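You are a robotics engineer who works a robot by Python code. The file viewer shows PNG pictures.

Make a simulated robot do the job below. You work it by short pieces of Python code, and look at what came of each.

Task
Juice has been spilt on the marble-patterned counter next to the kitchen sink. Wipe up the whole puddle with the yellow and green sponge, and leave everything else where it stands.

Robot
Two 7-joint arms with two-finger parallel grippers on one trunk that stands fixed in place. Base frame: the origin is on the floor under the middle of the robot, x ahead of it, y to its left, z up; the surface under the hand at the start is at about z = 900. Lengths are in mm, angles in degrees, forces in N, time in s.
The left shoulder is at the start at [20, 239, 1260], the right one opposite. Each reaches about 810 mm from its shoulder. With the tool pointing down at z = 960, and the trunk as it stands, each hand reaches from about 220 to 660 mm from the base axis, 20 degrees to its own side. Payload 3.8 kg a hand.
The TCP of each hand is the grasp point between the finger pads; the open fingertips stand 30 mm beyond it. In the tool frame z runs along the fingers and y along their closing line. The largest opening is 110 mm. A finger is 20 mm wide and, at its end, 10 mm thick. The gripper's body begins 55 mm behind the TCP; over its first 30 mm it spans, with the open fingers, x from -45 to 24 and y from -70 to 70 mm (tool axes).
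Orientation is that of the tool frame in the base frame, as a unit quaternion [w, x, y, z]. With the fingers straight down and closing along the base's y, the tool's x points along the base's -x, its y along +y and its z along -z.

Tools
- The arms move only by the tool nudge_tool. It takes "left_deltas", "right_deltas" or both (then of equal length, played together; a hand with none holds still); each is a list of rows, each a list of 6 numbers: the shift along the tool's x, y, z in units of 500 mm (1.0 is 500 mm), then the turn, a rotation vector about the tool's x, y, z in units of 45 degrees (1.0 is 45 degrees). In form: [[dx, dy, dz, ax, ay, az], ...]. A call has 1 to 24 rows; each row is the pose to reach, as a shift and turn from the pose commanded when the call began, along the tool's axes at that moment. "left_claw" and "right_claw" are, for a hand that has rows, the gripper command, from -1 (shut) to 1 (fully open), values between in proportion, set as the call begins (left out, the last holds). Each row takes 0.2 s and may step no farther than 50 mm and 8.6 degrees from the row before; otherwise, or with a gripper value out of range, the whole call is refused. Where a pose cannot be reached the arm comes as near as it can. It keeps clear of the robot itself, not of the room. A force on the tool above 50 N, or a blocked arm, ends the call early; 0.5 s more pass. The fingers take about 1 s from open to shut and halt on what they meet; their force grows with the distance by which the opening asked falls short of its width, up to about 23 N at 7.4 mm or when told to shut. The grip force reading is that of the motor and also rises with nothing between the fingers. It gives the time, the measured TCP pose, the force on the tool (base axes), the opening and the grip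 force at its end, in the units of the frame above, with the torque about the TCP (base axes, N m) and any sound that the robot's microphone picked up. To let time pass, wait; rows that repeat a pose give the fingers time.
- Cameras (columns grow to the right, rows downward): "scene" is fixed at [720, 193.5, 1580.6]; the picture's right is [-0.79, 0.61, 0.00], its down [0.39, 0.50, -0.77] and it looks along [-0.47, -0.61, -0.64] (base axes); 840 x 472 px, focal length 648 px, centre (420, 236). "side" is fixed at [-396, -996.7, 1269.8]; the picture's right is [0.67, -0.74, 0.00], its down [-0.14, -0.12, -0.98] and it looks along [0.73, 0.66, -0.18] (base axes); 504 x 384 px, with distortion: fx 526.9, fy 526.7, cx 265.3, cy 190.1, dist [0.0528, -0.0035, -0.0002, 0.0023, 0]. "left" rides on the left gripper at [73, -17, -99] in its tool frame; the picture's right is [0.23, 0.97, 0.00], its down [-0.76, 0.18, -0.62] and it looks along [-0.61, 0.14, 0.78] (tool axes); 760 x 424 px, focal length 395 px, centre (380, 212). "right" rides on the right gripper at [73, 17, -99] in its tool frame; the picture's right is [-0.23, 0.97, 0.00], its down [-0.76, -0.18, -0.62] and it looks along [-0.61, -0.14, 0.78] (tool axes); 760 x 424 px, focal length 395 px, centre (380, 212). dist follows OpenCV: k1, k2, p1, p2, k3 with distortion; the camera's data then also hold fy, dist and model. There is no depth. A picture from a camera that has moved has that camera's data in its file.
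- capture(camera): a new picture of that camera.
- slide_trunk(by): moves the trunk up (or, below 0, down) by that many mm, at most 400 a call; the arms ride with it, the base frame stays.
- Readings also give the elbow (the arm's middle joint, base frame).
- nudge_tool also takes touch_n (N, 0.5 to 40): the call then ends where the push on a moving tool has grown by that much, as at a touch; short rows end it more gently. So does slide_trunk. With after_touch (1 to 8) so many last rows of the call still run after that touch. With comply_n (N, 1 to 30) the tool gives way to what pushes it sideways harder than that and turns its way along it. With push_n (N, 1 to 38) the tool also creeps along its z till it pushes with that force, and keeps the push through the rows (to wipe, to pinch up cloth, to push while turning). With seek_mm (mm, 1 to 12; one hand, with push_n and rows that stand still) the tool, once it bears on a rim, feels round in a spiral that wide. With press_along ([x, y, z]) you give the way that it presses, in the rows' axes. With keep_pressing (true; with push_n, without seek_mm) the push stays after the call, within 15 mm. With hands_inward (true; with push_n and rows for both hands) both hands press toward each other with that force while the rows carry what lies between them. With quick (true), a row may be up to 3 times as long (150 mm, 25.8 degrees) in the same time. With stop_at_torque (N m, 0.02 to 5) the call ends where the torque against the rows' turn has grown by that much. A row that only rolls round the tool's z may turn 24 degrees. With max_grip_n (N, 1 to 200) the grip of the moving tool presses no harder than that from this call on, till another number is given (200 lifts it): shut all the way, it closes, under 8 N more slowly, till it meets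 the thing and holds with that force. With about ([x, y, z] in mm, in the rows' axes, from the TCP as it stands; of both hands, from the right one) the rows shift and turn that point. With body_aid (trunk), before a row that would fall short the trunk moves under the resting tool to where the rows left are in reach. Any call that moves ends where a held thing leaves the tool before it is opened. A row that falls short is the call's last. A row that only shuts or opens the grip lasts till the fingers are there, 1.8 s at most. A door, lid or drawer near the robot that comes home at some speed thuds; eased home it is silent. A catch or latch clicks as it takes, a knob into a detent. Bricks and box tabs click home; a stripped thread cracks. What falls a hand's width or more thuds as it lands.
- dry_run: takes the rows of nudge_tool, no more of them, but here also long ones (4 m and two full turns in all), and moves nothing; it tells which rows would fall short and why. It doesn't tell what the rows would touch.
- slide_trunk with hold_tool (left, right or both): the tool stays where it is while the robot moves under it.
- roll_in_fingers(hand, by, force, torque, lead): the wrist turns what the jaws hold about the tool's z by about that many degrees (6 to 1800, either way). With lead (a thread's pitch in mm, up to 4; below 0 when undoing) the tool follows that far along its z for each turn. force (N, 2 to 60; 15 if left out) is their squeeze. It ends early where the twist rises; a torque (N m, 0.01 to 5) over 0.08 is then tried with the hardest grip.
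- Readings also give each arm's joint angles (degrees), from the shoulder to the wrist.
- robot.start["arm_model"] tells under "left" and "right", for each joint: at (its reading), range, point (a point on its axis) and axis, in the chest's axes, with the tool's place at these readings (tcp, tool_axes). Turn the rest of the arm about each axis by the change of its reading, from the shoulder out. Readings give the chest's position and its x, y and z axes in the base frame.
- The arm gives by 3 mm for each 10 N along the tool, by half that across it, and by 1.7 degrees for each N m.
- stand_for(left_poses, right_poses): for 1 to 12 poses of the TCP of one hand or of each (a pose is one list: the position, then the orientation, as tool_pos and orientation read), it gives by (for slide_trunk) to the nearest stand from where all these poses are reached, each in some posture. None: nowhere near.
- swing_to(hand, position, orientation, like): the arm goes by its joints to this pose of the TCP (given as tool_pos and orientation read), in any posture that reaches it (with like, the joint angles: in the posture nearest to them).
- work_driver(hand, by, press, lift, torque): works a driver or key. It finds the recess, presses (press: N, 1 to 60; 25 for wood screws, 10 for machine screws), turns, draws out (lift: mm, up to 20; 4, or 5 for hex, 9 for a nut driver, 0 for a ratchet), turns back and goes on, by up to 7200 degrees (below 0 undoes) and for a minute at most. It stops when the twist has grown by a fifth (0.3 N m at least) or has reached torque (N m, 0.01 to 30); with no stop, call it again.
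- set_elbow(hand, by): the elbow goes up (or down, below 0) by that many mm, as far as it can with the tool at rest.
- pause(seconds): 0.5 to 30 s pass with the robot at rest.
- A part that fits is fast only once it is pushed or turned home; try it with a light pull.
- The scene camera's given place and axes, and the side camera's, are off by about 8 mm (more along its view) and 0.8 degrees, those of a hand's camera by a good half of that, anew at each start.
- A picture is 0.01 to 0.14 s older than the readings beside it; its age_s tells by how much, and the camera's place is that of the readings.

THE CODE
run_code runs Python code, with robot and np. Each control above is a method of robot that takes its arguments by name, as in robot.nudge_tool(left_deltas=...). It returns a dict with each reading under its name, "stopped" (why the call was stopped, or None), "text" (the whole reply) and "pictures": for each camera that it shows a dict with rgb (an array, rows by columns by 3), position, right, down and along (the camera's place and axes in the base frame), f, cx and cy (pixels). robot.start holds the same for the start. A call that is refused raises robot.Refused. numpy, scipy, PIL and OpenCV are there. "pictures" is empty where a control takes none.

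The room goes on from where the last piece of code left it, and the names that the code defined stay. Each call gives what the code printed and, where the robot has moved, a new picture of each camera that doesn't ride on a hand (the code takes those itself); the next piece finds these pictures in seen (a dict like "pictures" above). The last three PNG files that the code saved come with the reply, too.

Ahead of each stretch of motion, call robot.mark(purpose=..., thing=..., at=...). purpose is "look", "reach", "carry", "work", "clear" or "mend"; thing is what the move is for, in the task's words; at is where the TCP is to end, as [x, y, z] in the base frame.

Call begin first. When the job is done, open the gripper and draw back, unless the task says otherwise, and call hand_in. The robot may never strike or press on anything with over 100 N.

Request:
begin()

```text
The code runs in /workdir/runs/start0.
time_s: 0.0
left_tool_pos: [417.6, -60.5, 1217.7]
left_orientation: [0.0, 0.0, 1.0, 0.0]
left_contact_force: [-1.0, -0.2, -0.5]
left_moment: [0.03, -0.03, 0.04]
left_gripper_width: 110.2
left_grasp_force: 0.0
left_joint angles: [96.9, -0.2, -71.8, 78.0, 93.3, -109.1, 79.9]
left_elbow: [336.2, 209.3, 1310.0]
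right_tool_pos: [321.7, -395.8, 1115.3]
right_orientation: [0.0, 0.0, 1.0, -0.001]
right_contact_force: [0.7, 0.4, -0.6]
right_moment: [-0.02, -0.01, -0.04]
right_gripper_width: 109.7
right_grasp_force: 0.0
right_joint angles: [-10.9, 107.3, 9.9, 124.1, 103.4, -79.3, 36.0]
right_elbow: [69.1, -542.9, 1351.9]
trunk travel left (down, up): [-357.0, 213.0]
chest position: [0.6, -0.4, 1260.5]
chest axes: [[1.0, 0.0002, 0.0], [-0.0002, 1.0, 0.0], [0.0, 0.0, 1.0]]
at 0 s; pictures: scene, side
```

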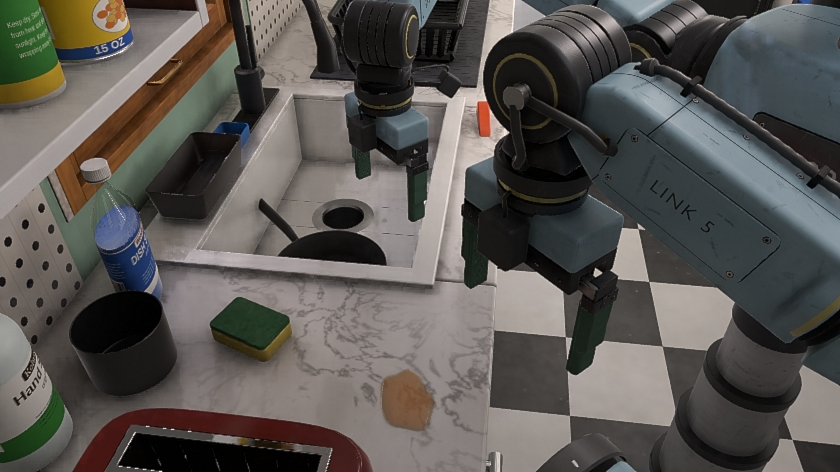

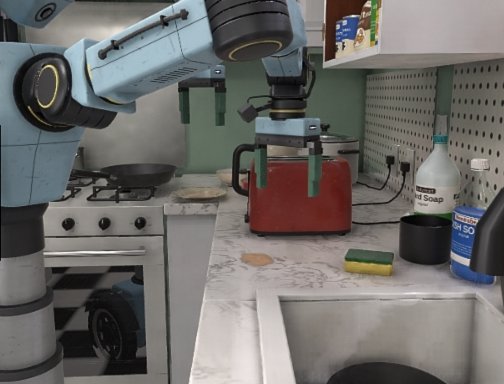

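```python
from PIL import Image
import json
print({k:v for k,v in robot.start.items() if k not in ('pictures','text')})
P={}
for c in ['scene','side','left','right']:
    r=robot.capture(camera=c)
    p=r['pictures'][c]; P[c]=p
    print(c,{k:v for k,v in p.items() if k!='rgb'})
def save(p,name,s=2,box=None):
    im=Image.fromarray(np.asarray(p['rgb']).astype(np.uint8))
    if box: im=im.crop(box)
    im=im.resize((im.width*s,im.height*s),Image.LANCZOS); im.save(name)
save(P['scene'],'scene.png');save(P['left'],'left.png');save(P['right'],'right.png')
```

```text
{'stopped': None, 'time_s': 0.0, 'left_tool_pos': [417.6, -60.5, 1217.7], 'left_orientation': [0.0, 0.0, 1.0, 0.0], 'left_contact_force': [-1.0, -0.2, -0.5], 'left_moment': [0.03, -0.03, 0.04], 'left_gripper_width': 110.2, 'left_grasp_force': 0.0, 'left_joint angles': [96.9, -0.2, -71.8, 78.0, 93.3, -109.1, 79.9], 'left_elbow': [336.2, 209.3, 1310.0], 'right_tool_pos': [321.7, -395.8, 1115.3], 'right_orientation': [0.0, 0.0, 1.0, -0.001], 'right_contact_force': [0.7, 0.4, -0.6], 'right_moment': [-0.02, -0.01, -0.04], 'right_gripper_width': 109.7, 'right_grasp_force': 0.0, 'right_joint angles': [-10.9, 107.3, 9.9, 124.1, 103.4, -79.3, 36.0], 'right_elbow': [69.1, -542.9, 1351.9], 'trunk travel left (down, up)': [-357.0, 213.0], 'chest position': [0.6, -0.4, 1260.5], 'chest axes': [[1.0, 0.0002, 0.0], [-0.0002, 1.0, 0.0], [0.0, 0.0, 1.0]], 'arm_model': {'left': {'at': [96.92, -0.21, -71.82, 78.01, 93.26, -109.13, 79.91], 'range': [[-66.0, 170.0], [-23.0, 147.0], [-147.0, 147.0], [2.0, 144.0], [-164.0, 164.0], [-115.0, 115.0], [-172.0, 172.0]], 'point': [[20.0, 169.8, 0.0], [20.0, 238.8, 0.0], [116.0, 238.5, 11.7], [338.8, 209.5, 48.0], [383.6, 126.7, 80.8], [417.2, -61.5, 147.1], [417.2, -61.5, 92.1]], 'axis': [[0.0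, -1.0, 0.0], [-0.1205, 0.0, 0.9927], [-0.9927, 0.0037, -0.1205], [0.1133, -0.3121, -0.9433], [-0.166, 0.9301, -0.3276], [-0.9844, -0.1757, 0.0002], [0.0002, 0.0, 1.0]], 'slides': [False, False, False, False, False, False, False], 'tcp': [417.2, -61.5, -42.9], 'tool_axes': [[-1.0, -0.0005, 0.0002], [-0.0005, 1.0, 0.0], [-0.0002, 0.0, -1.0]]}, 'right': {'at': [-10.93, 107.31, 9.9, 124.07, 103.37, -79.34, 36.01], 'range': [[-66.0, 170.0], [-23.0, 147.0], [-147.0, 147.0], [2.0, 144.0], [-164.0, 164.0], [-115.0, 115.0], [-172.0, 172.0]], 'point': [[20.0, -169.8, 0.0], [20.0, -238.8, 0.0], [25.5, -331.1, 28.3], [67.7, -545.1, 93.4], [161.4, -512.7, 82.6], [322.4, -395.9, 45.2], [322.4, -395.9, -9.8]], 'axis': [[0.0, -1.0, 0.0], [-0.9819, 0.0, 0.1895], [0.0564, -0.9547, 0.2921], [0.0094, 0.2931, 0.956], [0.7954, 0.5772, -0.1848], [0.5874, -0.8093, 0.0005], [0.0005, -0.0003, -1.0]], 'slides': [False, False, False, False, False, False, False], 'tcp': [322.4, -395.9, -144.8], 'tool_axes': [[-1.0, 0.0007, -0.0005], [0.0007, 1.0, -0.0003], [0.0005, -0.0003, -1.0]]}}}
scene {'position': array([ 720. ,  193.5, 1580.6]), 'right': array([-0.7907,  0.6123,  0.    ]), 'down': array([ 0.39  ,  0.5037, -0.7709]), 'along': array([-0.472 , -0.6095, -0.637 ]), 'f': 648.4, 'cx': 420.0, 'cy': 236.0, 'age_s': 0.071}
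side {'position': array([-396. , -996.7, 1269.8]), 'right': array([ 0.6682, -0.744 ,  0.    ]), 'down': array([-0.1367, -0.1228, -0.983 ]), 'along': array([ 0.7313,  0.6568, -0.1837]), 'f': 526.9, 'cx': 265.3, 'cy': 190.1, 'fy': 526.7, 'dist': array([ 0.0528, -0.0035, -0.0002,  0.0023,  0.    ]), 'model': 'radial', 'age_s': 0.053}
left {'position': array([ 342.8,  -78.9, 1314.7]), 'right': array([-0.2276,  0.9738,  0.001 ]), 'down': array([0.7618, 0.1773, 0.6231]), 'along': array([ 0.6065,  0.1426, -0.7822]), 'f': 395.3, 'cx': 380.0, 'cy': 212.0, 'age_s': 0.026}
right {'position': array([ 250.7, -378.9, 1214.6]), 'right': array([ 0.2281,  0.9736, -0.0015]), 'down': array([ 0.7615, -0.1775,  0.6233]), 'along': array([ 0.6066, -0.1432, -0.7819]), 'f': 395.3, 'cx': 380.0, 'cy': 212.0, 'age_s': 0.05}
at 0 s; pictures: scene.png, left.png, right.png
```

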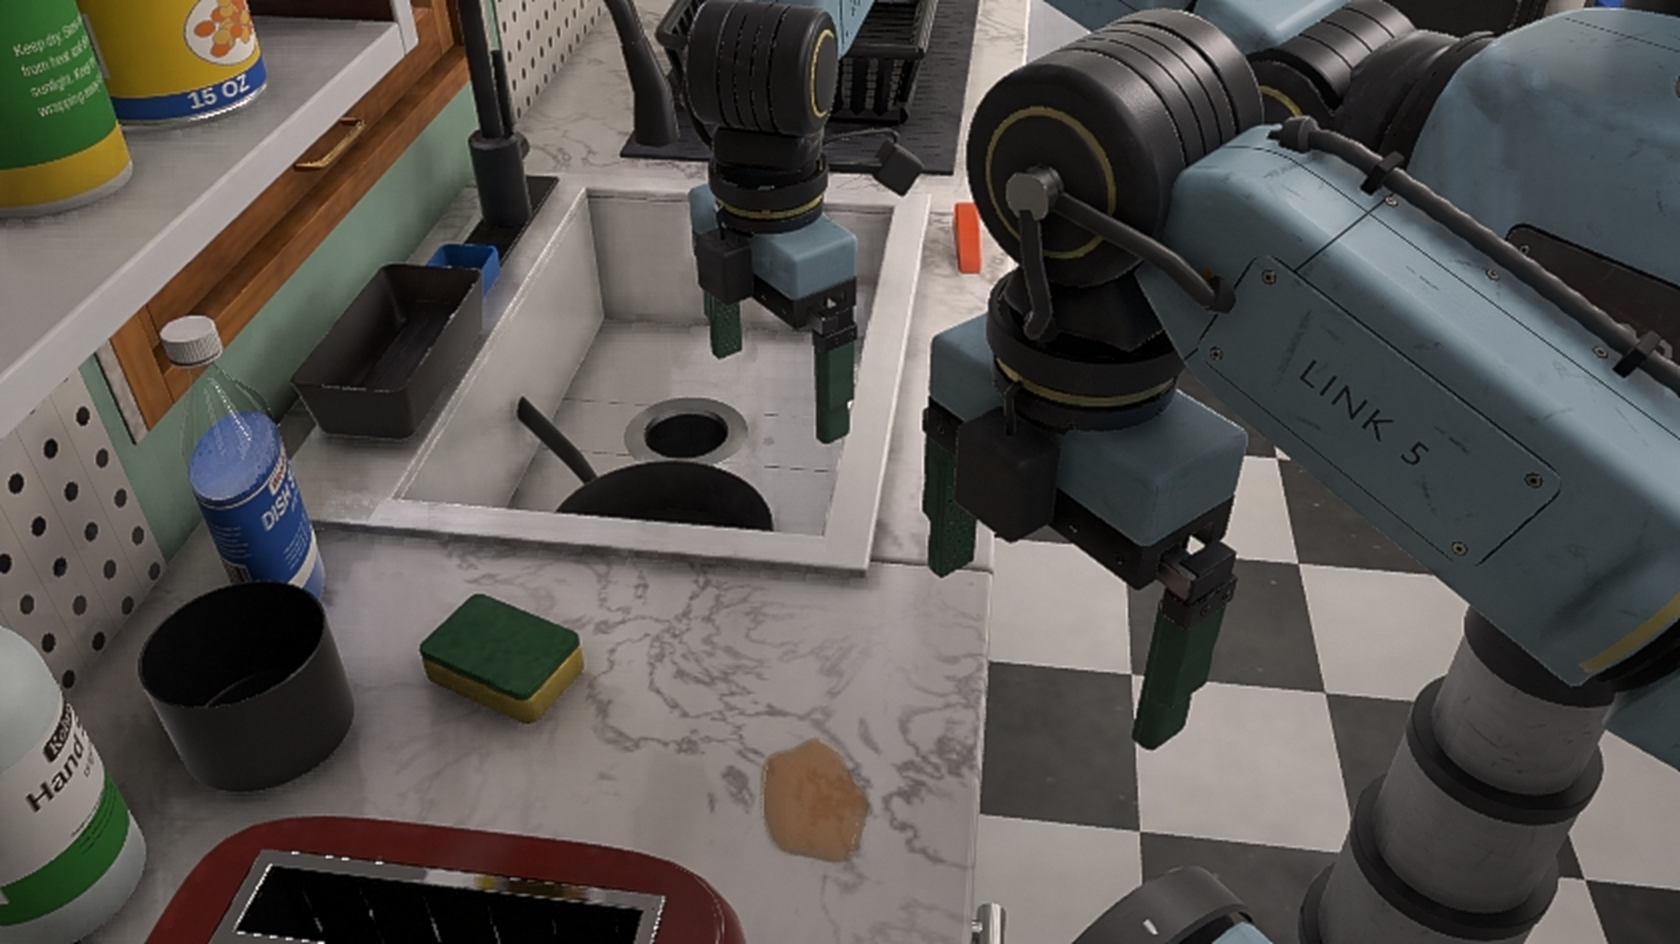

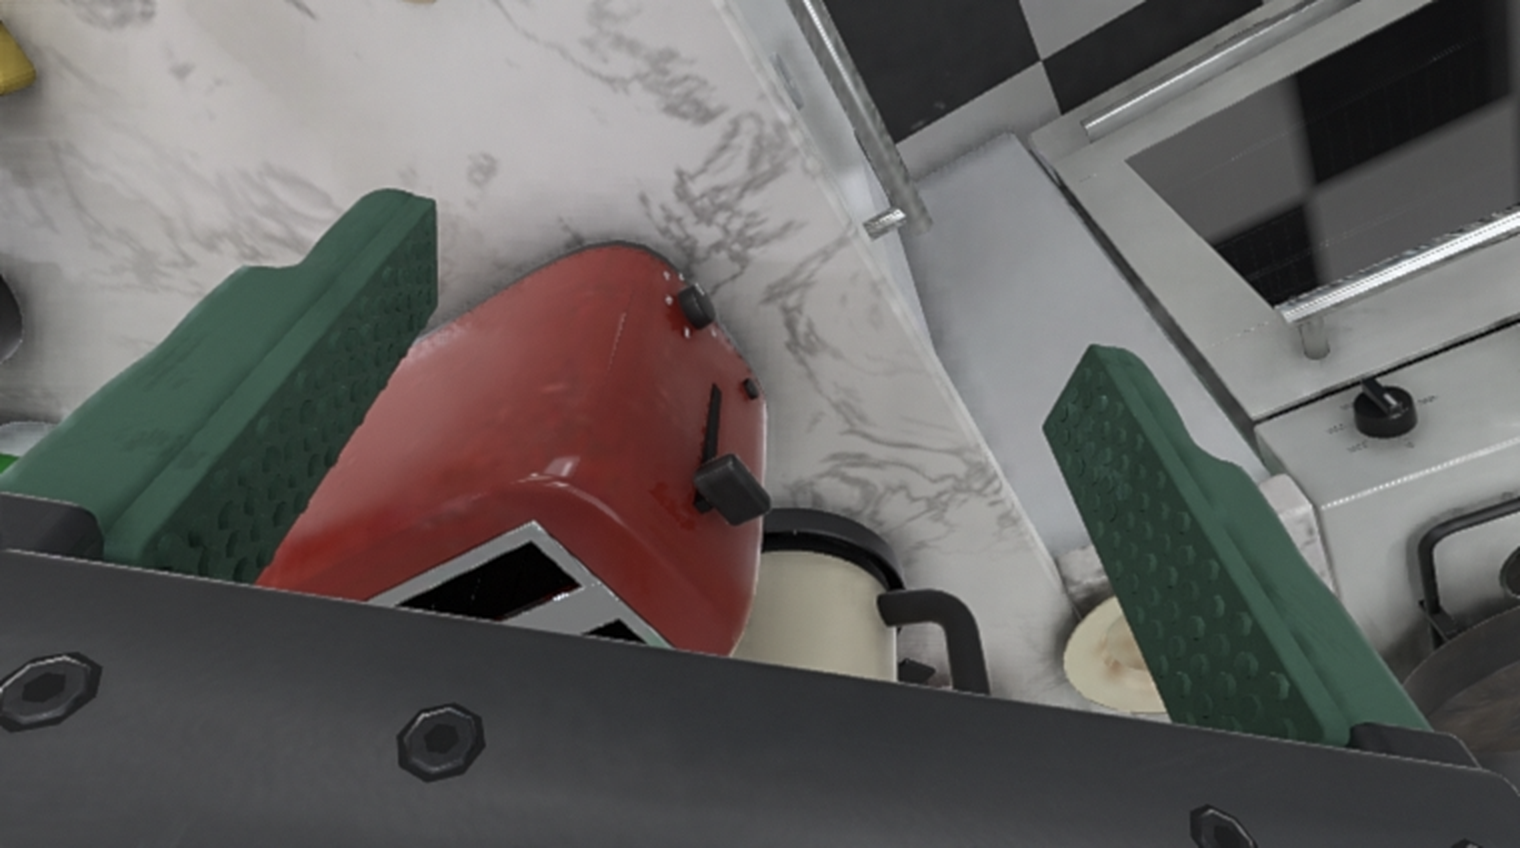

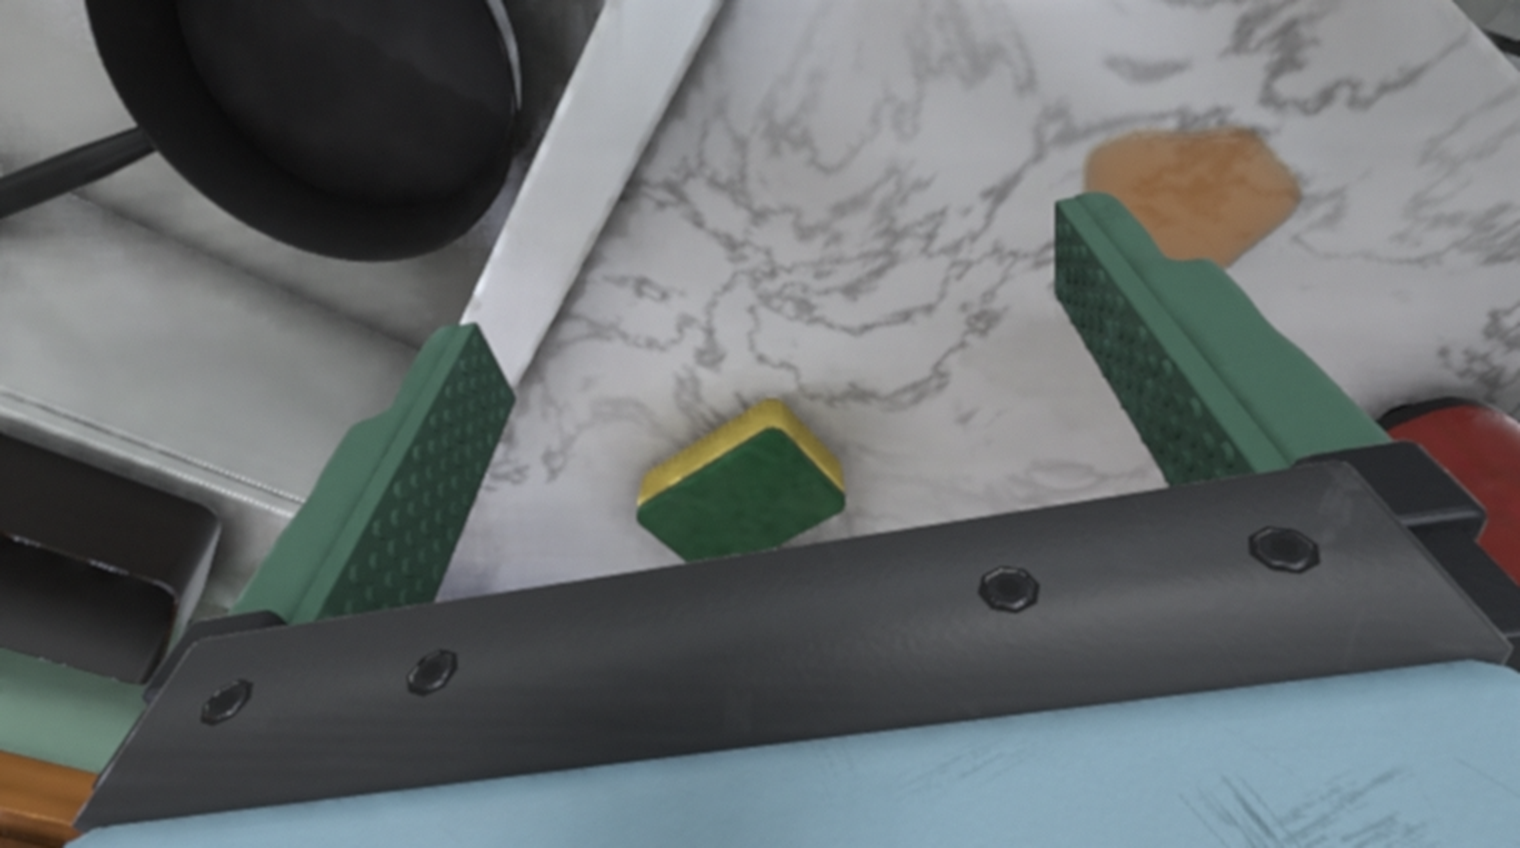

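```python
import cv2
def ray(p,u,v):
    if 'dist' in p:
        K=np.array([[p['f'],0,p['cx']],[0,p['fy'],p['cy']],[0,0,1]])
        x,y=cv2.undistortPoints(np.array([[[u,v]]],float),K,np.array(p['dist']))[0,0]
    else:
        x=(u-p['cx'])/p['f'];y=(v-p['cy'])/p['f']
    d=p['along']+x*p['right']+y*p['down']
    return np.array(p['position']),d/np.linalg.norm(d)
def bp(p,u,v,z):
    o,d=ray(p,u,v);return o+d*(z-o[2])/d[2]
def proj(p,X):
    d=np.array(X,float)-p['position'];z=d@p['along'];x=d@p['right']/z;y=d@p['down']/z
    if 'dist' in p:
        k1,k2,p1,p2,k3=p['dist'];r2=x*x+y*y;s=1+k1*r2+k2*r2*r2+k3*r2**3
        x,y=x*s+2*p1*x*y+p2*(r2+2*x*x),y*s+p1*(r2+2*y*y)+2*p2*x*y
        return np.array([p['cx']+p['f']*x,p['cy']+p['fy']*y])
    return np.array([p['cx']+p['f']*x,p['cy']+p['f']*y])
def tri(obs):
    A=np.zeros((3,3));b=np.zeros(3);R=[]
    for p,u,v in obs:
        o,d=ray(p,u,v);M=np.eye(3)-np.outer(d,d);A+=M;b+=M@o;R.append((o,M))
    X=np.linalg.solve(A,b)
    return X,[float(np.linalg.norm(M@(X-o))) for o,M in R]
np.set_printoptions(precision=1,suppress=True)
save(P['scene'],'a.png',8,(190,280,310,380))
save(P['side'],'b.png',6,(220,220,420,310))
save(P['right'],'c.png',8,(300,185,440,295))
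```

```text
at 0 s; pictures: a.png, b.png, c.png
```

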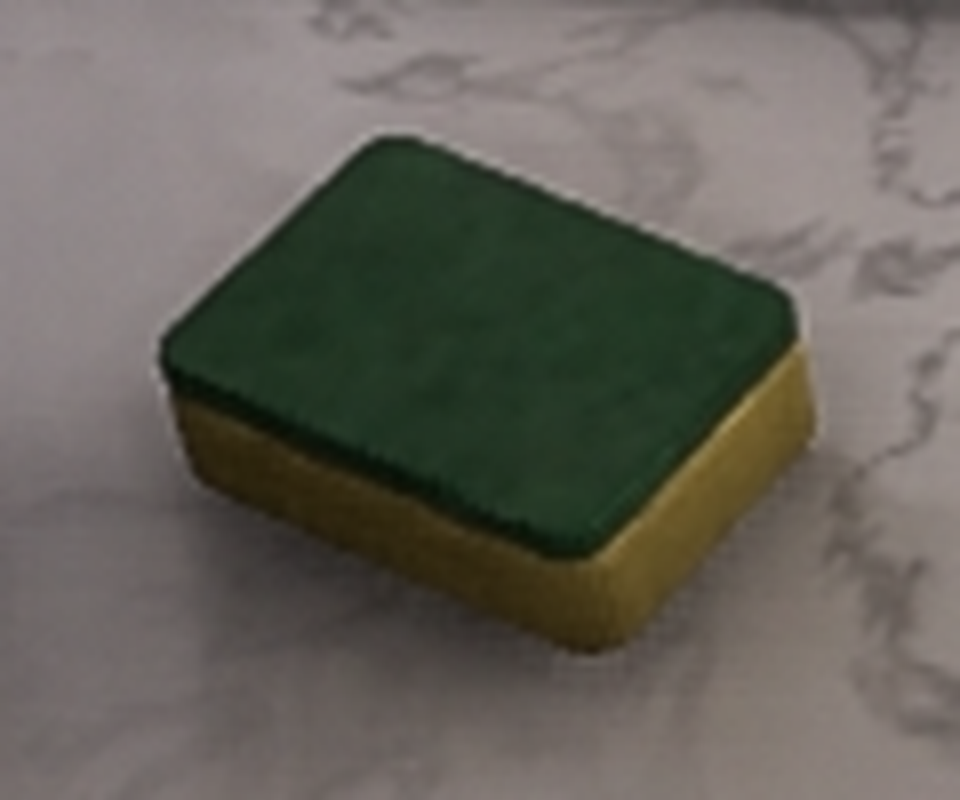

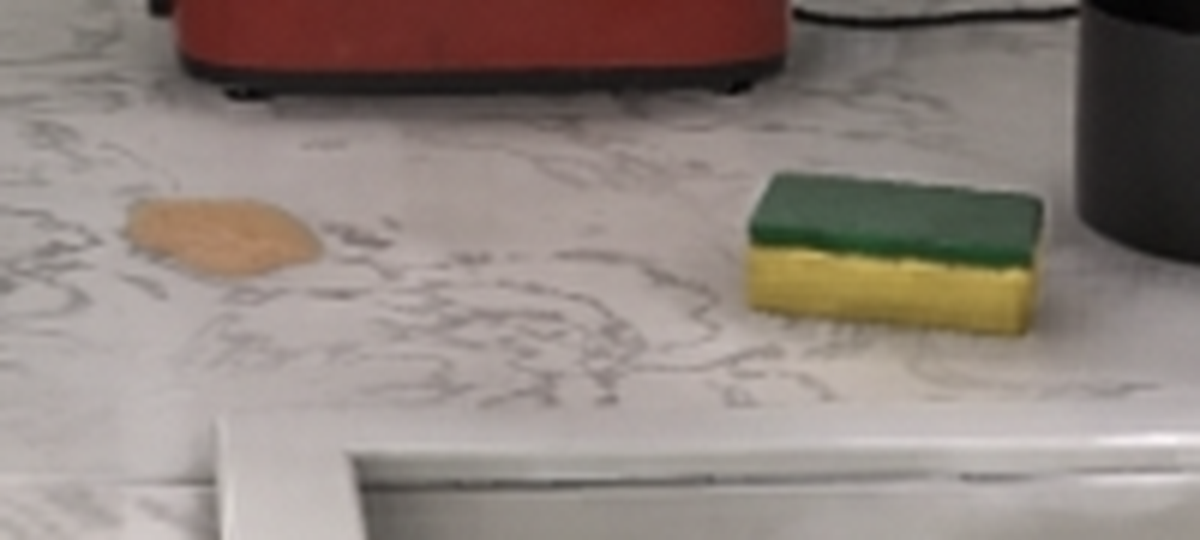

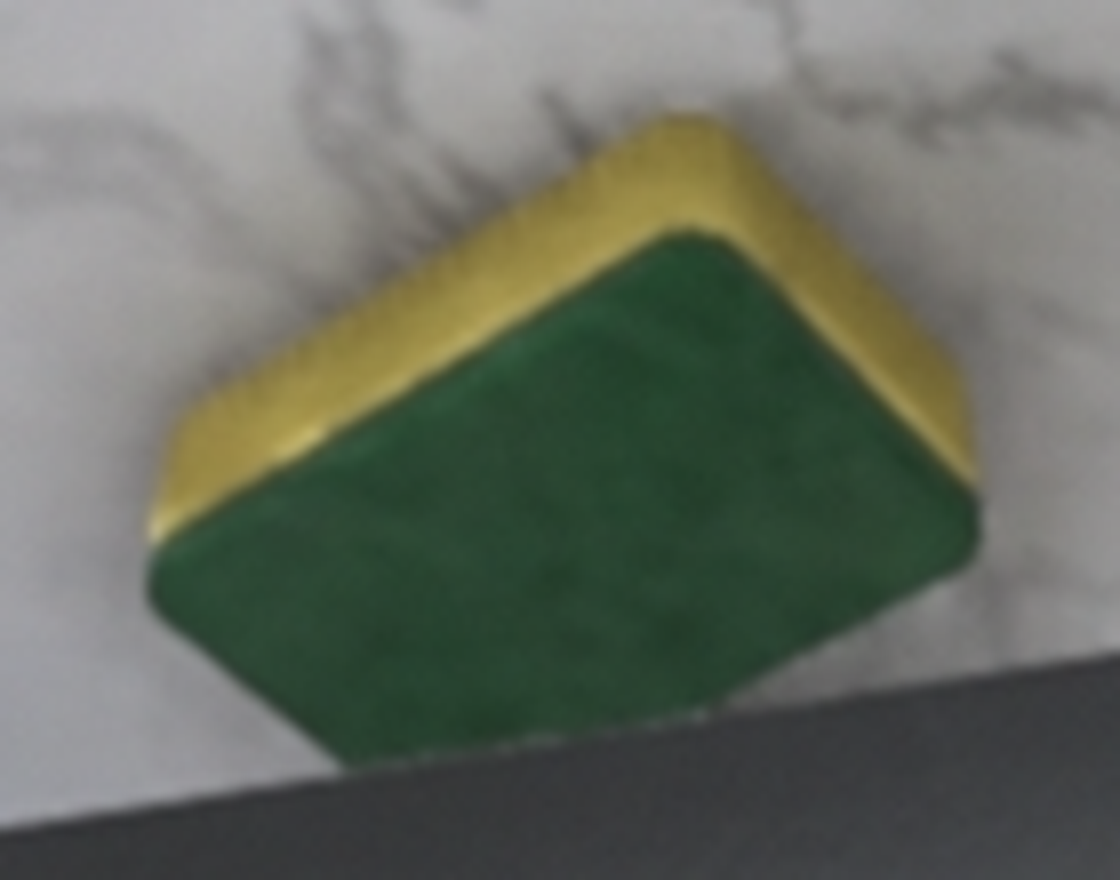

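```python
S,D,Rr,L=P['scene'],P['side'],P['right'],P['left']
sc=lambda u,v:(S,190+u/8,280+v/8)
sd=lambda u,v:(D,220+u/6,220+v/6)
rr=lambda u,v:(Rr,300+u/8,185+v/8)
for n,o in dict(A=[sc(392,118),sd(1035,250),rr(135,600)],B=[sc(820,300),sd(748,228),rr(697,238)],C=[sc(585,555),sd(772,172),rr(1000,545)],D=[sc(140,355),sd(1045,197)]).items():
    print(n,tri(o),[bp(*q,930) for q in o])
print('bottom B',tri([sc(828,425),sd(748,308),rr(700,92)]))
print('bottom A',tri([sd(1030,336),rr(165,430)]))
print('bottom C',tri([sc(600,670),rr(975,375)]))
# puddle
def pud(p,box):
    im=np.asarray(p['rgb']).astype(float);m=(im[...,0]-im[...,2]>35)&(im[...,1]-im[...,2]>10)&(im[...,0]-im[...,1]>12)
    mm=np.zeros_like(m);mm[box[1]:box[3],box[0]:box[2]]=m[box[1]:box[3],box[0]:box[2]]
    v,u=np.nonzero(mm);return u+.5,v+.5
u,v=pud(S,(370,360,445,440));u2,v2=pud(D,(235,248,280,270))
print('puddle',tri([(S,u.mean(),v.mean()),(D,u2.mean(),v2.mean())]))
for p,(u,v) in ((S,(u,v)),(D,(u2,v2)),(Rr,pud(Rr,(530,55,660,140)))):
    X=np.array([bp(p,a,b,900) for a,b in zip(u,v)]);print(X.mean(0),X.min(0),X.max(0))
print('edge',bp(S,495,290,900),bp(S,487,465,900),bp(D,205,295,900),bp(D,218,215,900))
print('sink rim',bp(S,434,287,900),bp(S,160,263,900))
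print('cup base',bp(S,135,395,900),bp(S,176,355,900), bp(D,425,265,900))
print('toaster',bp(D,260,236,900),bp(D,342,235,900), bp(L,310,121,905),bp(L,220,160,905))
```

```text
A (array([ 521.5, -504.2,  927.2]), [13.348826199067995, 10.703842139870288, 5.093412013665242]) [array([ 521.2, -482.8,  930. ]), array([ 541.2, -501.3,  930. ]), array([ 517.8, -508. ,  930. ])]
B (array([ 481.8, -419.2,  925.2]), [13.448550319113497, 10.274203868657528, 7.131571802488893]) [array([ 482.9, -397.4,  930. ]), array([ 496. , -416.7,  930. ]), array([ 476.2, -425.3,  930. ])]
C (array([ 540.5, -391.8,  925.4]), [13.150790327114025, 10.468432283265747, 7.919064892669543]) [array([ 540.9, -370.9,  930. ]), array([ 557.6, -386.3,  930. ]), array([ 533.1, -399.1,  930. ])]
D (array([ 583.7, -472. ,  927.1]), [10.465585361931943, 10.465585361931927]) [array([ 580. , -456.6,  930. ]), array([ 597.3, -474.6,  930. ])]
bottom B (array([ 484.1, -418.6,  895.3]), [13.118543689937777, 10.745401205993046, 7.587963042020323])
bottom A (array([ 517.8, -509.2,  904.4]), [4.891972437255283, 4.891972437255397])
bottom C (array([ 540.1, -395.3,  882.7]), [6.956367203060926, 6.956367203060829])
puddle (array([ 432.8, -217.6,  897.9]), [7.85496482164191, 7.854964821641919])
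[ 428.3 -210.7  900. ] [ 393.5 -254.7  900. ] [ 463.  -166.9  900. ]
[ 436.  -225.1  900. ] [ 401.4 -267.1  900. ] [ 472.6 -179.6  900. ]
[ 416.3 -233.4  900. ] [ 387.4 -276.1  900. ] [ 453.2 -193.6  900. ]
edge [ 204.6 -288.6  900. ] [408.6 -82.2 900. ] [ 216.4 -296.8  900. ] [672.2 156.5 900. ]
sink rim [ 272.8 -349.6  900. ] [ 578.9 -654.9  900. ]
cup base [ 696.3 -428.7  900. ] [ 630.1 -460.   900. ] [ 650.7 -520.   900. ]
toaster [582.5 -99.3 900. ] [ 733.7 -252.   900. ] [ 551.4 -110.2  905. ] [ 626.4 -209.2  905. ]
at 0 s; pictures: none, as the robot has not moved
```

```python
from scipy.spatial.transform import Rotation as Rot, Slerp
print('cabinet corner',tri([(S,207,25),(D,380,54)]))
print('spout',tri([(S,328,72),(D,490,275)]))
# fingertip check of the cameras
for h in ('left','right'):
    t=np.array(robot.start[h+'_tool_pos'])
    for s in (-1,1):
        X=t+[0,s*60,-30];print(h,s,proj(S,X),proj(D,X))
t=np.array(robot.start['right_tool_pos'])
for s in (-1,1):
    for x in (-10,10): print('R cam',s,x,2*proj(Rr,t+[x,s*55,-30]))
def Rdown(yaw): return Rot.from_euler('z',yaw,degrees=True)*Rot.from_quat([0,1,0,0])
def q2R(q): return Rot.from_quat([q[1],q[2],q[3],q[0]])
def R2q(R): q=R.as_quat();return [q[3],q[0],q[1],q[2]]
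def rows_from(p0,R0,poses):
    out=[]
    for p,R in poses:
        d=R0.inv().apply(np.array(p,float)-p0)/500;a=np.degrees((R0.inv()*R).as_rotvec())/45
        out.append([float(x) for x in (*d,*a)])
    return out
p0=np.array(robot.start['right_tool_pos']);R0=q2R(robot.start['right_orientation'])
poses=[([526,-455,1010],Rdown(-65)),([526,-455,940],Rdown(-65)),([526,-455,980],Rdown(-65)),([360,-250,980],Rdown(-65)),([360,-250,940],Rdown(-65)),([490,-190,940],Rdown(-65))]
print(robot.dry_run(right_deltas=rows_from(p0,R0,poses))['text'])
def ortho(p,z=900,x0=250,x1=750,y0=-600,y1=-50,s=2):
    # picture up = +x, left = +y
    xs=np.arange(x1,x0,-1/s);ys=np.arange(y1,y0,-1/s);Y,X=np.meshgrid(ys,xs)
    d=np.stack([X,Y,np.full_like(X,z)],-1)-p['position'];zz=d@p['along']
    u=p['cx']+p['f']*(d@p['right'])/zz-.5;v=p['cy']+p['f']*(d@p['down'])/zz-.5
    u[zz<=0]=-10
    im=cv2.remap(np.asarray(p['rgb']).astype(np.uint8),u.astype(np.float32),v.astype(np.float32),cv2.INTER_CUBIC)
    return im
def grid(im,x0=250,x1=750,y0=-600,y1=-50,s=2,st=50):
    im=im.copy()
    for x in range(int(np.ceil(x0/st)*st),x1+1,st):
        for y in range(int(np.ceil(y0/st)*st),y1+1,st):
            cv2.drawMarker(im,(int((y1-y)*s),int((x1-x)*s)),(0,0,255),cv2.MARKER_CROSS,7,1)
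            cv2.putText(im,str(y),(int((y1-y)*s)-15,12),0,.4,(0,0,255))
        cv2.putText(im,str(x),(2,int((x1-x)*s)),0,.4,(0,0,255))
    return im
Image.fromarray(grid(ortho(S))).save('a.png');Image.fromarray(grid(ortho(Rr))).save('b.png');Image.fromarray(grid(ortho(L))).save('c.png')
```

```text
cabinet corner (array([ 490. , -477.5, 1326.6]), [11.21991713804929, 11.219917138049427])
spout (array([ 178. , -798.9, 1061.6]), [13.48528080402161, 13.485280804021427])
left -1 [472.  265.7] [217.2 128.7]
left 1 [572.6 346.6] [182.9 126.3]
right -1 [360.4 163.5] [309.8 199.8]
right 1 [412.8 204.5] [258.9 191.2]
R cam -1 -10 [462.2 310.1]
R cam -1 10 [507.2 393.7]
R cam 1 -10 [1065.2  180.2]
R cam 1 10 [1064.5  283.8]
right hand would fall short: row 2, 3, 6 (row 2: joint 1, 2 at its end (1 is at the shoulder); short by 45.0 mm and 0.0 degrees; another posture of the arm reaches the last pose; with body_aid the robot looks for a place from which the rows are in reach)
at 0 s; pictures: scene, side, a.png, b.png, c.png
```

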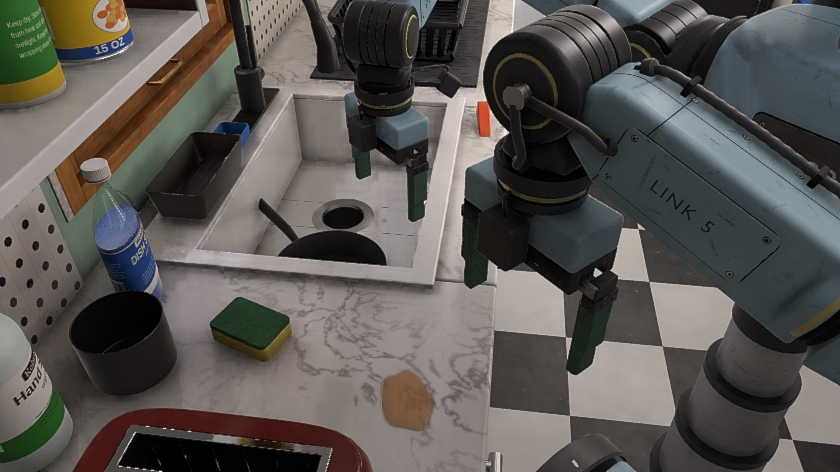

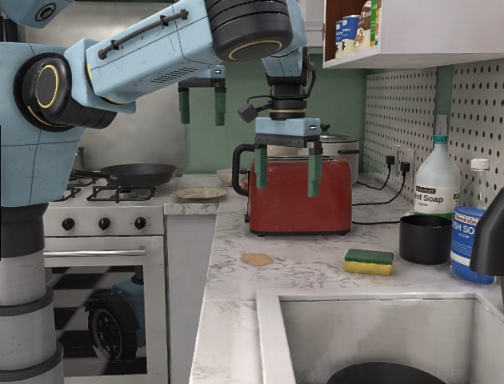

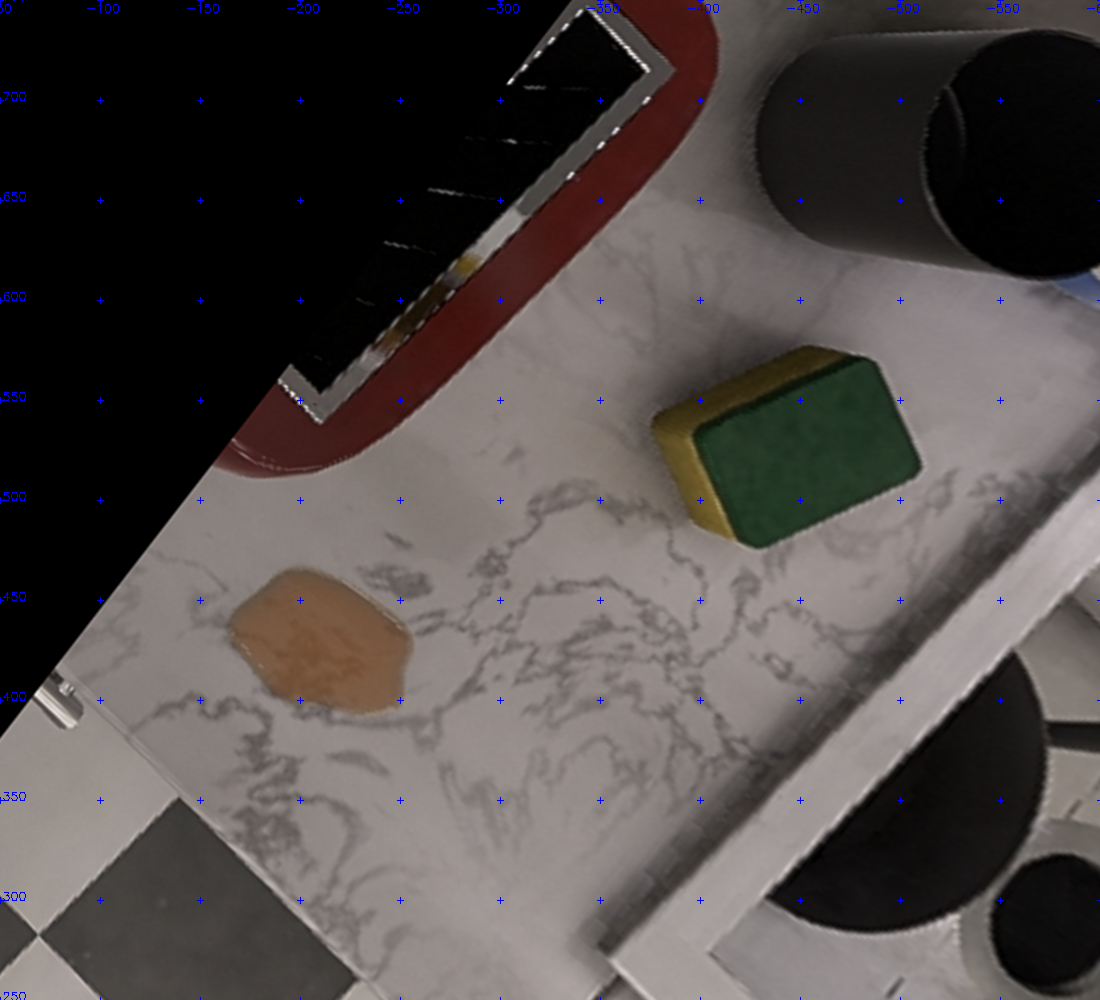

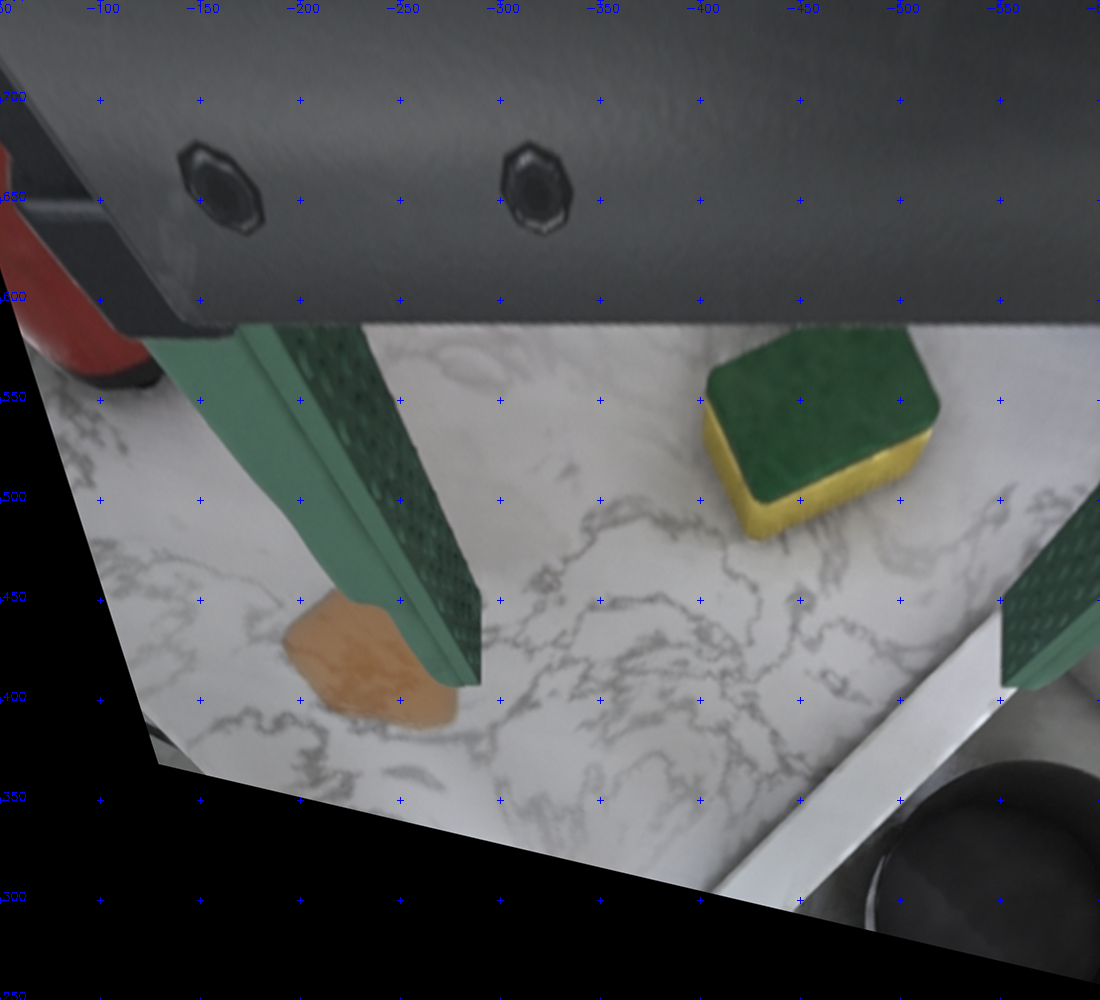

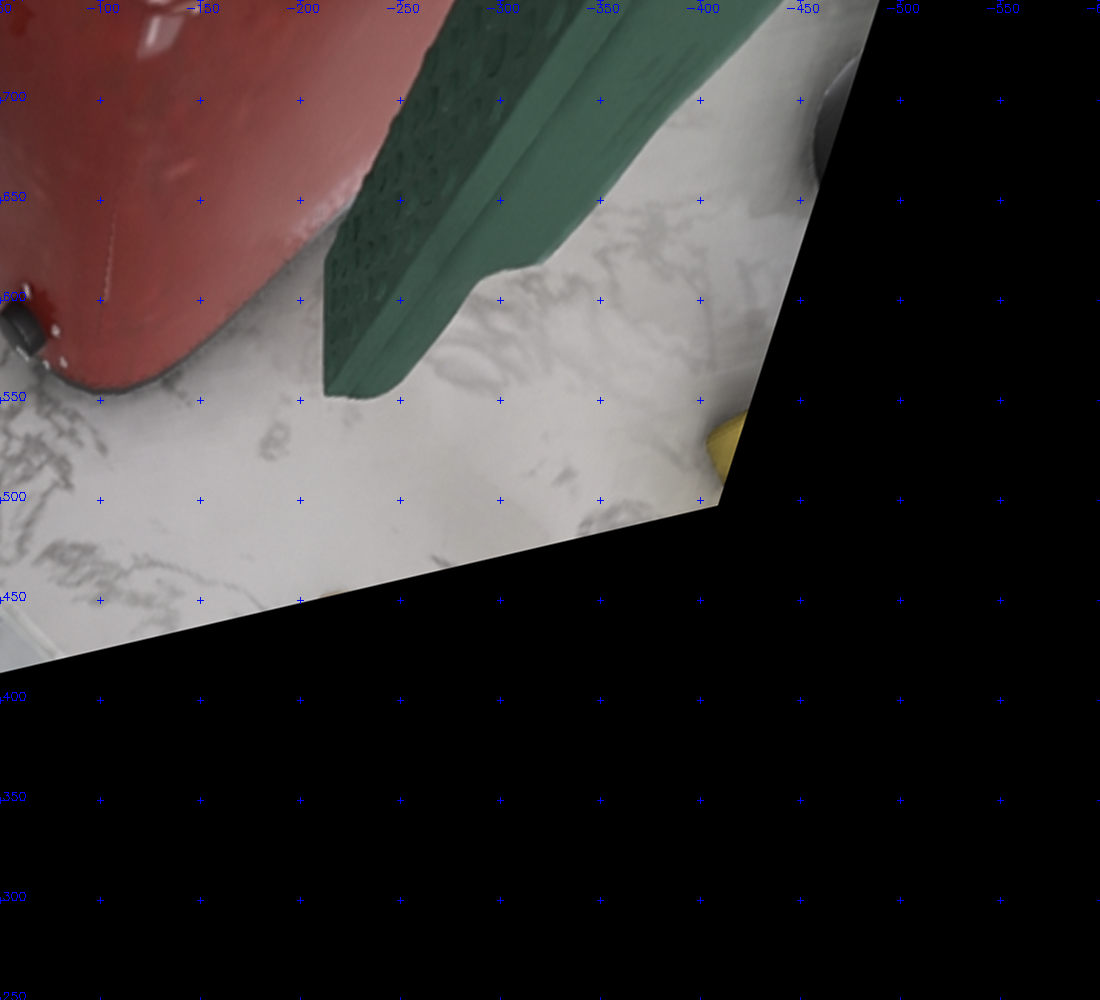

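```python
from scipy.optimize import least_squares
AM=robot.start['arm_model'];CH=np.array(robot.start['chest position'])
def fk(q,h='right'):
    m=AM[h];R=np.eye(3);t=np.zeros(3);pts=[]
    for i in range(7):
        a=np.array(m['axis'][i]);a/=np.linalg.norm(a);p=np.array(m['point'][i])
        pts.append(R@p+t+CH)
        Ri=Rot.from_rotvec(a*np.radians(q[i]-m['at'][i])).as_matrix()
        t=R@(p-Ri@p)+t;R=R@Ri
    return R@np.array(m['tcp'])+t+CH,Rot.from_matrix(R@np.array(m['tool_axes']).T),np.array(pts)
lo,hi=np.array(AM['right']['range']).T
def ik(p,R,q0,ez=None):
    def f(q):
        a,b,pts=fk(q);e=list(a-p)+list(300*(b*R.inv()).as_rotvec())
        if ez is not None:e.append(.1*(pts[3,2]-ez))
        return np.array(e+list(1e-3*(q-q0)))
    s=least_squares(f,q0,bounds=(lo,hi));return s.x,np.abs(s.fun[:6]).max()
qs=np.array(AM['right']['at'])
for tgt in ([520,-445,1000],[525,-453,940],[420,-237,940],[470,-190,940],[350,-290,940]):
  for ez in (1120,1160,1200,1240):
    q,e=ik(np.array(tgt,float),Rdown(-65),np.array([60,40,-50,70,100,-90,0.]),ez)
    print(tgt,ez,q,round(e,2),fk(q)[2][3])
for ez in (1160,1200):
  q,e=ik(np.array([520,-445,1000.]),Rdown(-65),np.array([60,40,-50,70,100,-90,0.]),ez)
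  for s in np.linspace(0,1,11):
    a,b,pts=fk(qs+(q-qs)*s);print(round(s,1),a,b.apply([0,0,100]),'wrist',pts[5],'elbow',pts[3])
print(robot.stand_for(right_poses=[list(p)+R2q(R) for p,R in poses])['text'])
```

```text
[520, -445, 1000] 1120 [  50.    41.5  -25.8   69.    48.6 -107.3   69. ] 0.0 [ 229.2 -443.  1120. ]
[520, -445, 1000] 1160 [ 58.6  49.6 -47.7  69.   65.1 -98.2  75.1] 0.0 [ 223.5 -470.6 1160. ]
[520, -445, 1000] 1200 [ 70.8  54.1 -70.8  69.   78.4 -89.2  78.1] 0.0 [ 223.6 -484.  1200. ]
[520, -445, 1000] 1240 [ 85.1  55.1 -95.4  69.   90.8 -80.2  78.9] 0.0 [ 228.1 -486.9 1240. ]
[525, -453, 940] 1120 [ 50.2  43.  -36.5  61.5  54.2 -95.2  68.3] 0.0 [ 226.2 -446.1 1120. ]
[525, -453, 940] 1160 [ 60.6  49.3 -61.   61.5  70.8 -86.1  73. ] 0.0 [ 227.7 -466.8 1160. ]
[525, -453, 940] 1200 [ 73.8  51.7 -86.9  61.5  85.8 -76.8  75. ] 0.0 [ 235.  -474.1 1200. ]
[525, -453, 940] 1240 [  87.8   50.1 -113.7   61.5  101.5  -67.2   74.3] 0.0 [ 247.4 -469.4 1240. ]
[420, -237, 940] 1120 [ 51.   46.6 -62.5 106.2  64.6 -94.4 117.1] 0.0 [ 216.1 -455.7 1120. ]
[420, -237, 940] 1160 [ 62.8  49.5 -78.1 106.2  70.7 -86.1 120.5] 0.0 [ 229.2 -465.4 1160. ]
[420, -237, 940] 1200 [ 75.3  50.  -94.4 106.2  76.3 -77.7 123. ] 0.0 [ 242.3 -467.2 1200. ]
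[420, -237, 940] 1240 [  87.5   48.2 -110.5  106.2   81.8  -69.1  124.7] 0.0 [ 255.3 -461.2 1240. ]
[470, -190, 940] 1120 [ 57.3  35.4 -66.1  92.9  64.  -94.4 115.8] 0.0 [ 261.2 -404.  1120. ]
[470, -190, 940] 1160 [ 67.4  37.8 -80.8  92.9  72.  -86.  119.2] 0.0 [ 273.9 -413.9 1160. ]
[470, -190, 940] 1200 [ 77.8  38.1 -95.6  92.8  79.5 -77.4 121.4] 0.0 [ 285.7 -415.  1200. ]
[470, -190, 940] 1240 [  87.9   36.2 -110.3   92.8   87.   -68.6  122.5] 0.0 [ 296.5 -407.4 1240. ]
[350, -290, 940] 1120 [ 34.8  59.2 -49.3 120.9  63.6 -94.5 115.9] 0.0 [ 141.8 -504.5 1120. ]
[350, -290, 940] 1160 [ 49.6  63.5 -67.6 120.9  67.9 -86.4 119.6] 0.0 [ 155.9 -515.6 1160. ]
[350, -290, 940] 1200 [ 68.   65.1 -89.6 120.9  71.8 -78.2 122.6] 0.0 [ 171.2 -519.3 1200. ]
[350, -290, 940] 1240 [  86.7   63.6 -111.8  120.9   75.4  -69.7  125.2] 0.0 [ 187.5 -515.8 1240. ]
0.0 [ 323.  -396.3 1115.7] [   0.   -0. -100.] wrist [ 323.  -396.3 1305.7] elbow [  68.3 -545.5 1353.9]
0.1 [ 339.3 -433.1 1112.5] [  5.7   1.9 -99.8] wrist [ 328.6 -436.8 1302.1] elbow [  54.6 -554.7 1324.9]
0.2 [ 352.5 -464.8 1102.5] [  9.6   3.8 -99.5] wrist [ 334.3 -472.1 1291.5] elbow [  48.5 -560.1 1293.5]
0.3 [ 364.9 -489.1 1086.6] [ 11.8   5.8 -99.1] wrist [ 342.6 -500.2 1275. ] elbow [  50.1 -561.6 1261.8]
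0.4 [ 378.8 -504.8 1066.6] [ 12.5   7.8 -98.9] wrist [ 355.1 -519.7 1254.5] elbow [  59.5 -559.3 1231.4]
0.5 [ 395.4 -511.4 1045. ] [ 11.9   9.5 -98.8] wrist [ 372.8 -529.6 1232.8] elbow [  76.  -553.2 1204.2]
0.6 [ 415.5 -509.3 1024.5] [ 10.3  10.7 -98.9] wrist [ 396.  -529.7 1212.4] elbow [  98.8 -543.3 1181.7]
0.7 [ 438.7 -499.8 1007.8] [  7.8  10.7 -99.1] wrist [ 423.9 -520.3 1196.1] elbow [ 126.6 -529.9 1165.3]
0.8 [ 464.6 -484.5  997.1] [  5.    9.2 -99.4] wrist [ 455.1 -502.1 1186. ] elbow [ 157.7 -513.2 1155.8]
0.9 [ 492.  -465.6  994.1] [  2.2   5.7 -99.8] wrist [ 487.8 -476.6 1183.7] elbow [ 190.7 -493.3 1154. ]
1.0 [ 520. -445. 1000.] [  -0.    0. -100.] wrist [ 520.  -445.1 1190. ] elbow [ 223.5 -470.6 1160. ]
0.0 [ 323.  -396.3 1115.7] [   0.   -0. -100.] wrist [ 323.  -396.3 1305.7] elbow [  68.3 -545.5 1353.9]
0.1 [ 335.6 -431.6 1108.5] [  4.2   3.8 -99.8] wrist [ 327.8 -438.8 1298.2] elbow [  53.4 -554.4 1326.9]
0.2 [ 346.3 -460.2 1094.3] [  7.    7.6 -99.5] wrist [ 333.  -474.8 1283.2] elbow [  46.6 -559.8 1297.3]
0.3 [ 357.6 -480.3 1074.5] [  8.6  11.4 -99. ] wrist [ 341.4 -502.  1262.5] elbow [  48.4 -561.7 1267.5]
0.4 [ 371.5 -491.2 1051.6] [  8.9  14.8 -98.5] wrist [ 354.7 -519.3 1238.7] elbow [  58.4 -560.  1239.4]
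0.5 [ 389.  -493.4 1028.5] [  8.1  17.3 -98.2] wrist [ 373.7 -526.2 1215. ] elbow [  76.  -554.9 1215.3]
0.6 [ 410.2 -488.3 1008.3] [  6.4  18.4 -98.1] wrist [ 398.2 -523.4 1194.6] elbow [ 100.  -546.5 1196.7]
0.7 [ 434.7 -478.3  993.3] [  4.2  17.6 -98.4] wrist [ 426.8 -511.9 1180.2] elbow [ 128.6 -535.  1185.2]
0.8 [ 461.7 -466.   985.9] [  2.   14.4 -98.9] wrist [ 457.9 -493.6 1173.8] elbow [ 160.2 -520.5 1181.7]
0.9 [ 490.4 -454.1  987.6] [  0.4   8.6 -99.6] wrist [ 489.6 -470.6 1176.9] elbow [ 192.5 -503.4 1186.7]
1.0 [ 520. -445. 1000.] [  -0.    0. -100.] wrist [ 520.  -445.1 1190. ] elbow [ 223.6 -484.  1200. ]
by: -100.0
at 0 s; pictures: scene, side
```

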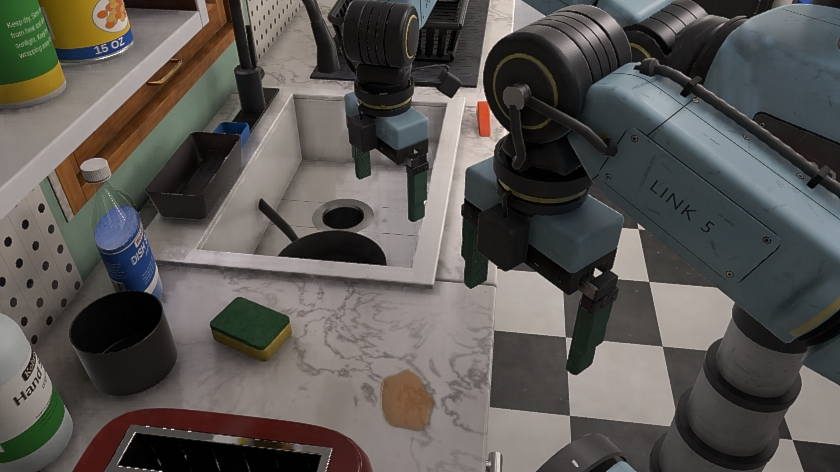

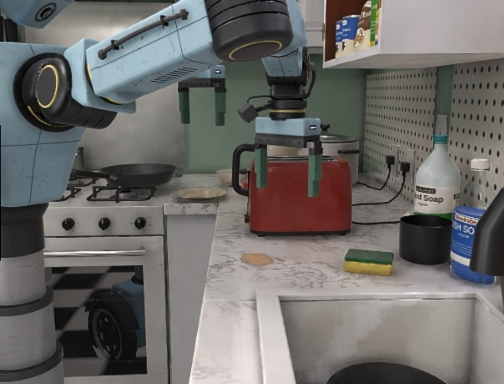

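```python
def show(r):
    print({k:r[k] for k in r if k.startswith('right') or k in('stopped','time_s','chest position','left_tool_pos') or 'sound' in k})
def cap(c): return robot.capture(camera=c)['pictures'][c]
pre=[524,-453,1000]
q,e=ik(np.array(pre,float),Rdown(-65),np.array([60,40,-50,70,100,-90,0.]),1165)
robot.mark(purpose='reach',thing='yellow and green sponge',at=pre)
r=robot.swing_to(hand='right',position=pre,orientation=[float(x) for x in R2q(Rdown(-65))],like=[float(x) for x in q])
print(r['text'])
H1=cap('right');save(H1,'a.png')
```

```text
time_s: 3.0
left_tool_pos: [417.6, -60.5, 1217.6]
left_orientation: [0.0, 0.0, 1.0, 0.0]
left_contact_force: [0.6, 0.1, -0.2]
left_moment: [-0.01, 0.0, -0.01]
left_gripper_width: 110.2
left_grasp_force: 0.1
left_joint angles: [96.9, -0.2, -71.8, 78.0, 93.2, -109.1, 79.9]
left_elbow: [336.2, 209.3, 1310.0]
right_tool_pos: [524.3, -452.9, 1001.5]
right_orientation: [0.0, 0.537, 0.843, 0.001]
right_contact_force: [0.0, -0.6, -0.7]
right_moment: [-0.02, -0.01, 0.0]
right_gripper_width: 109.7
right_grasp_force: 0.1
right_joint angles: [59.5, 49.0, -47.6, 66.2, 64.6, -97.8, 73.0]
right_elbow: [229.0, -466.7, 1158.1]
trunk travel left (down, up): [-357.0, 213.0]
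chest position: [0.6, -0.4, 1260.7]
chest axes: [[1.0, 0.0, 0.0], [0.0, 1.0, 0.0], [0.0, 0.0, 1.0]]
at 3 s; pictures: scene, side, a.png
```

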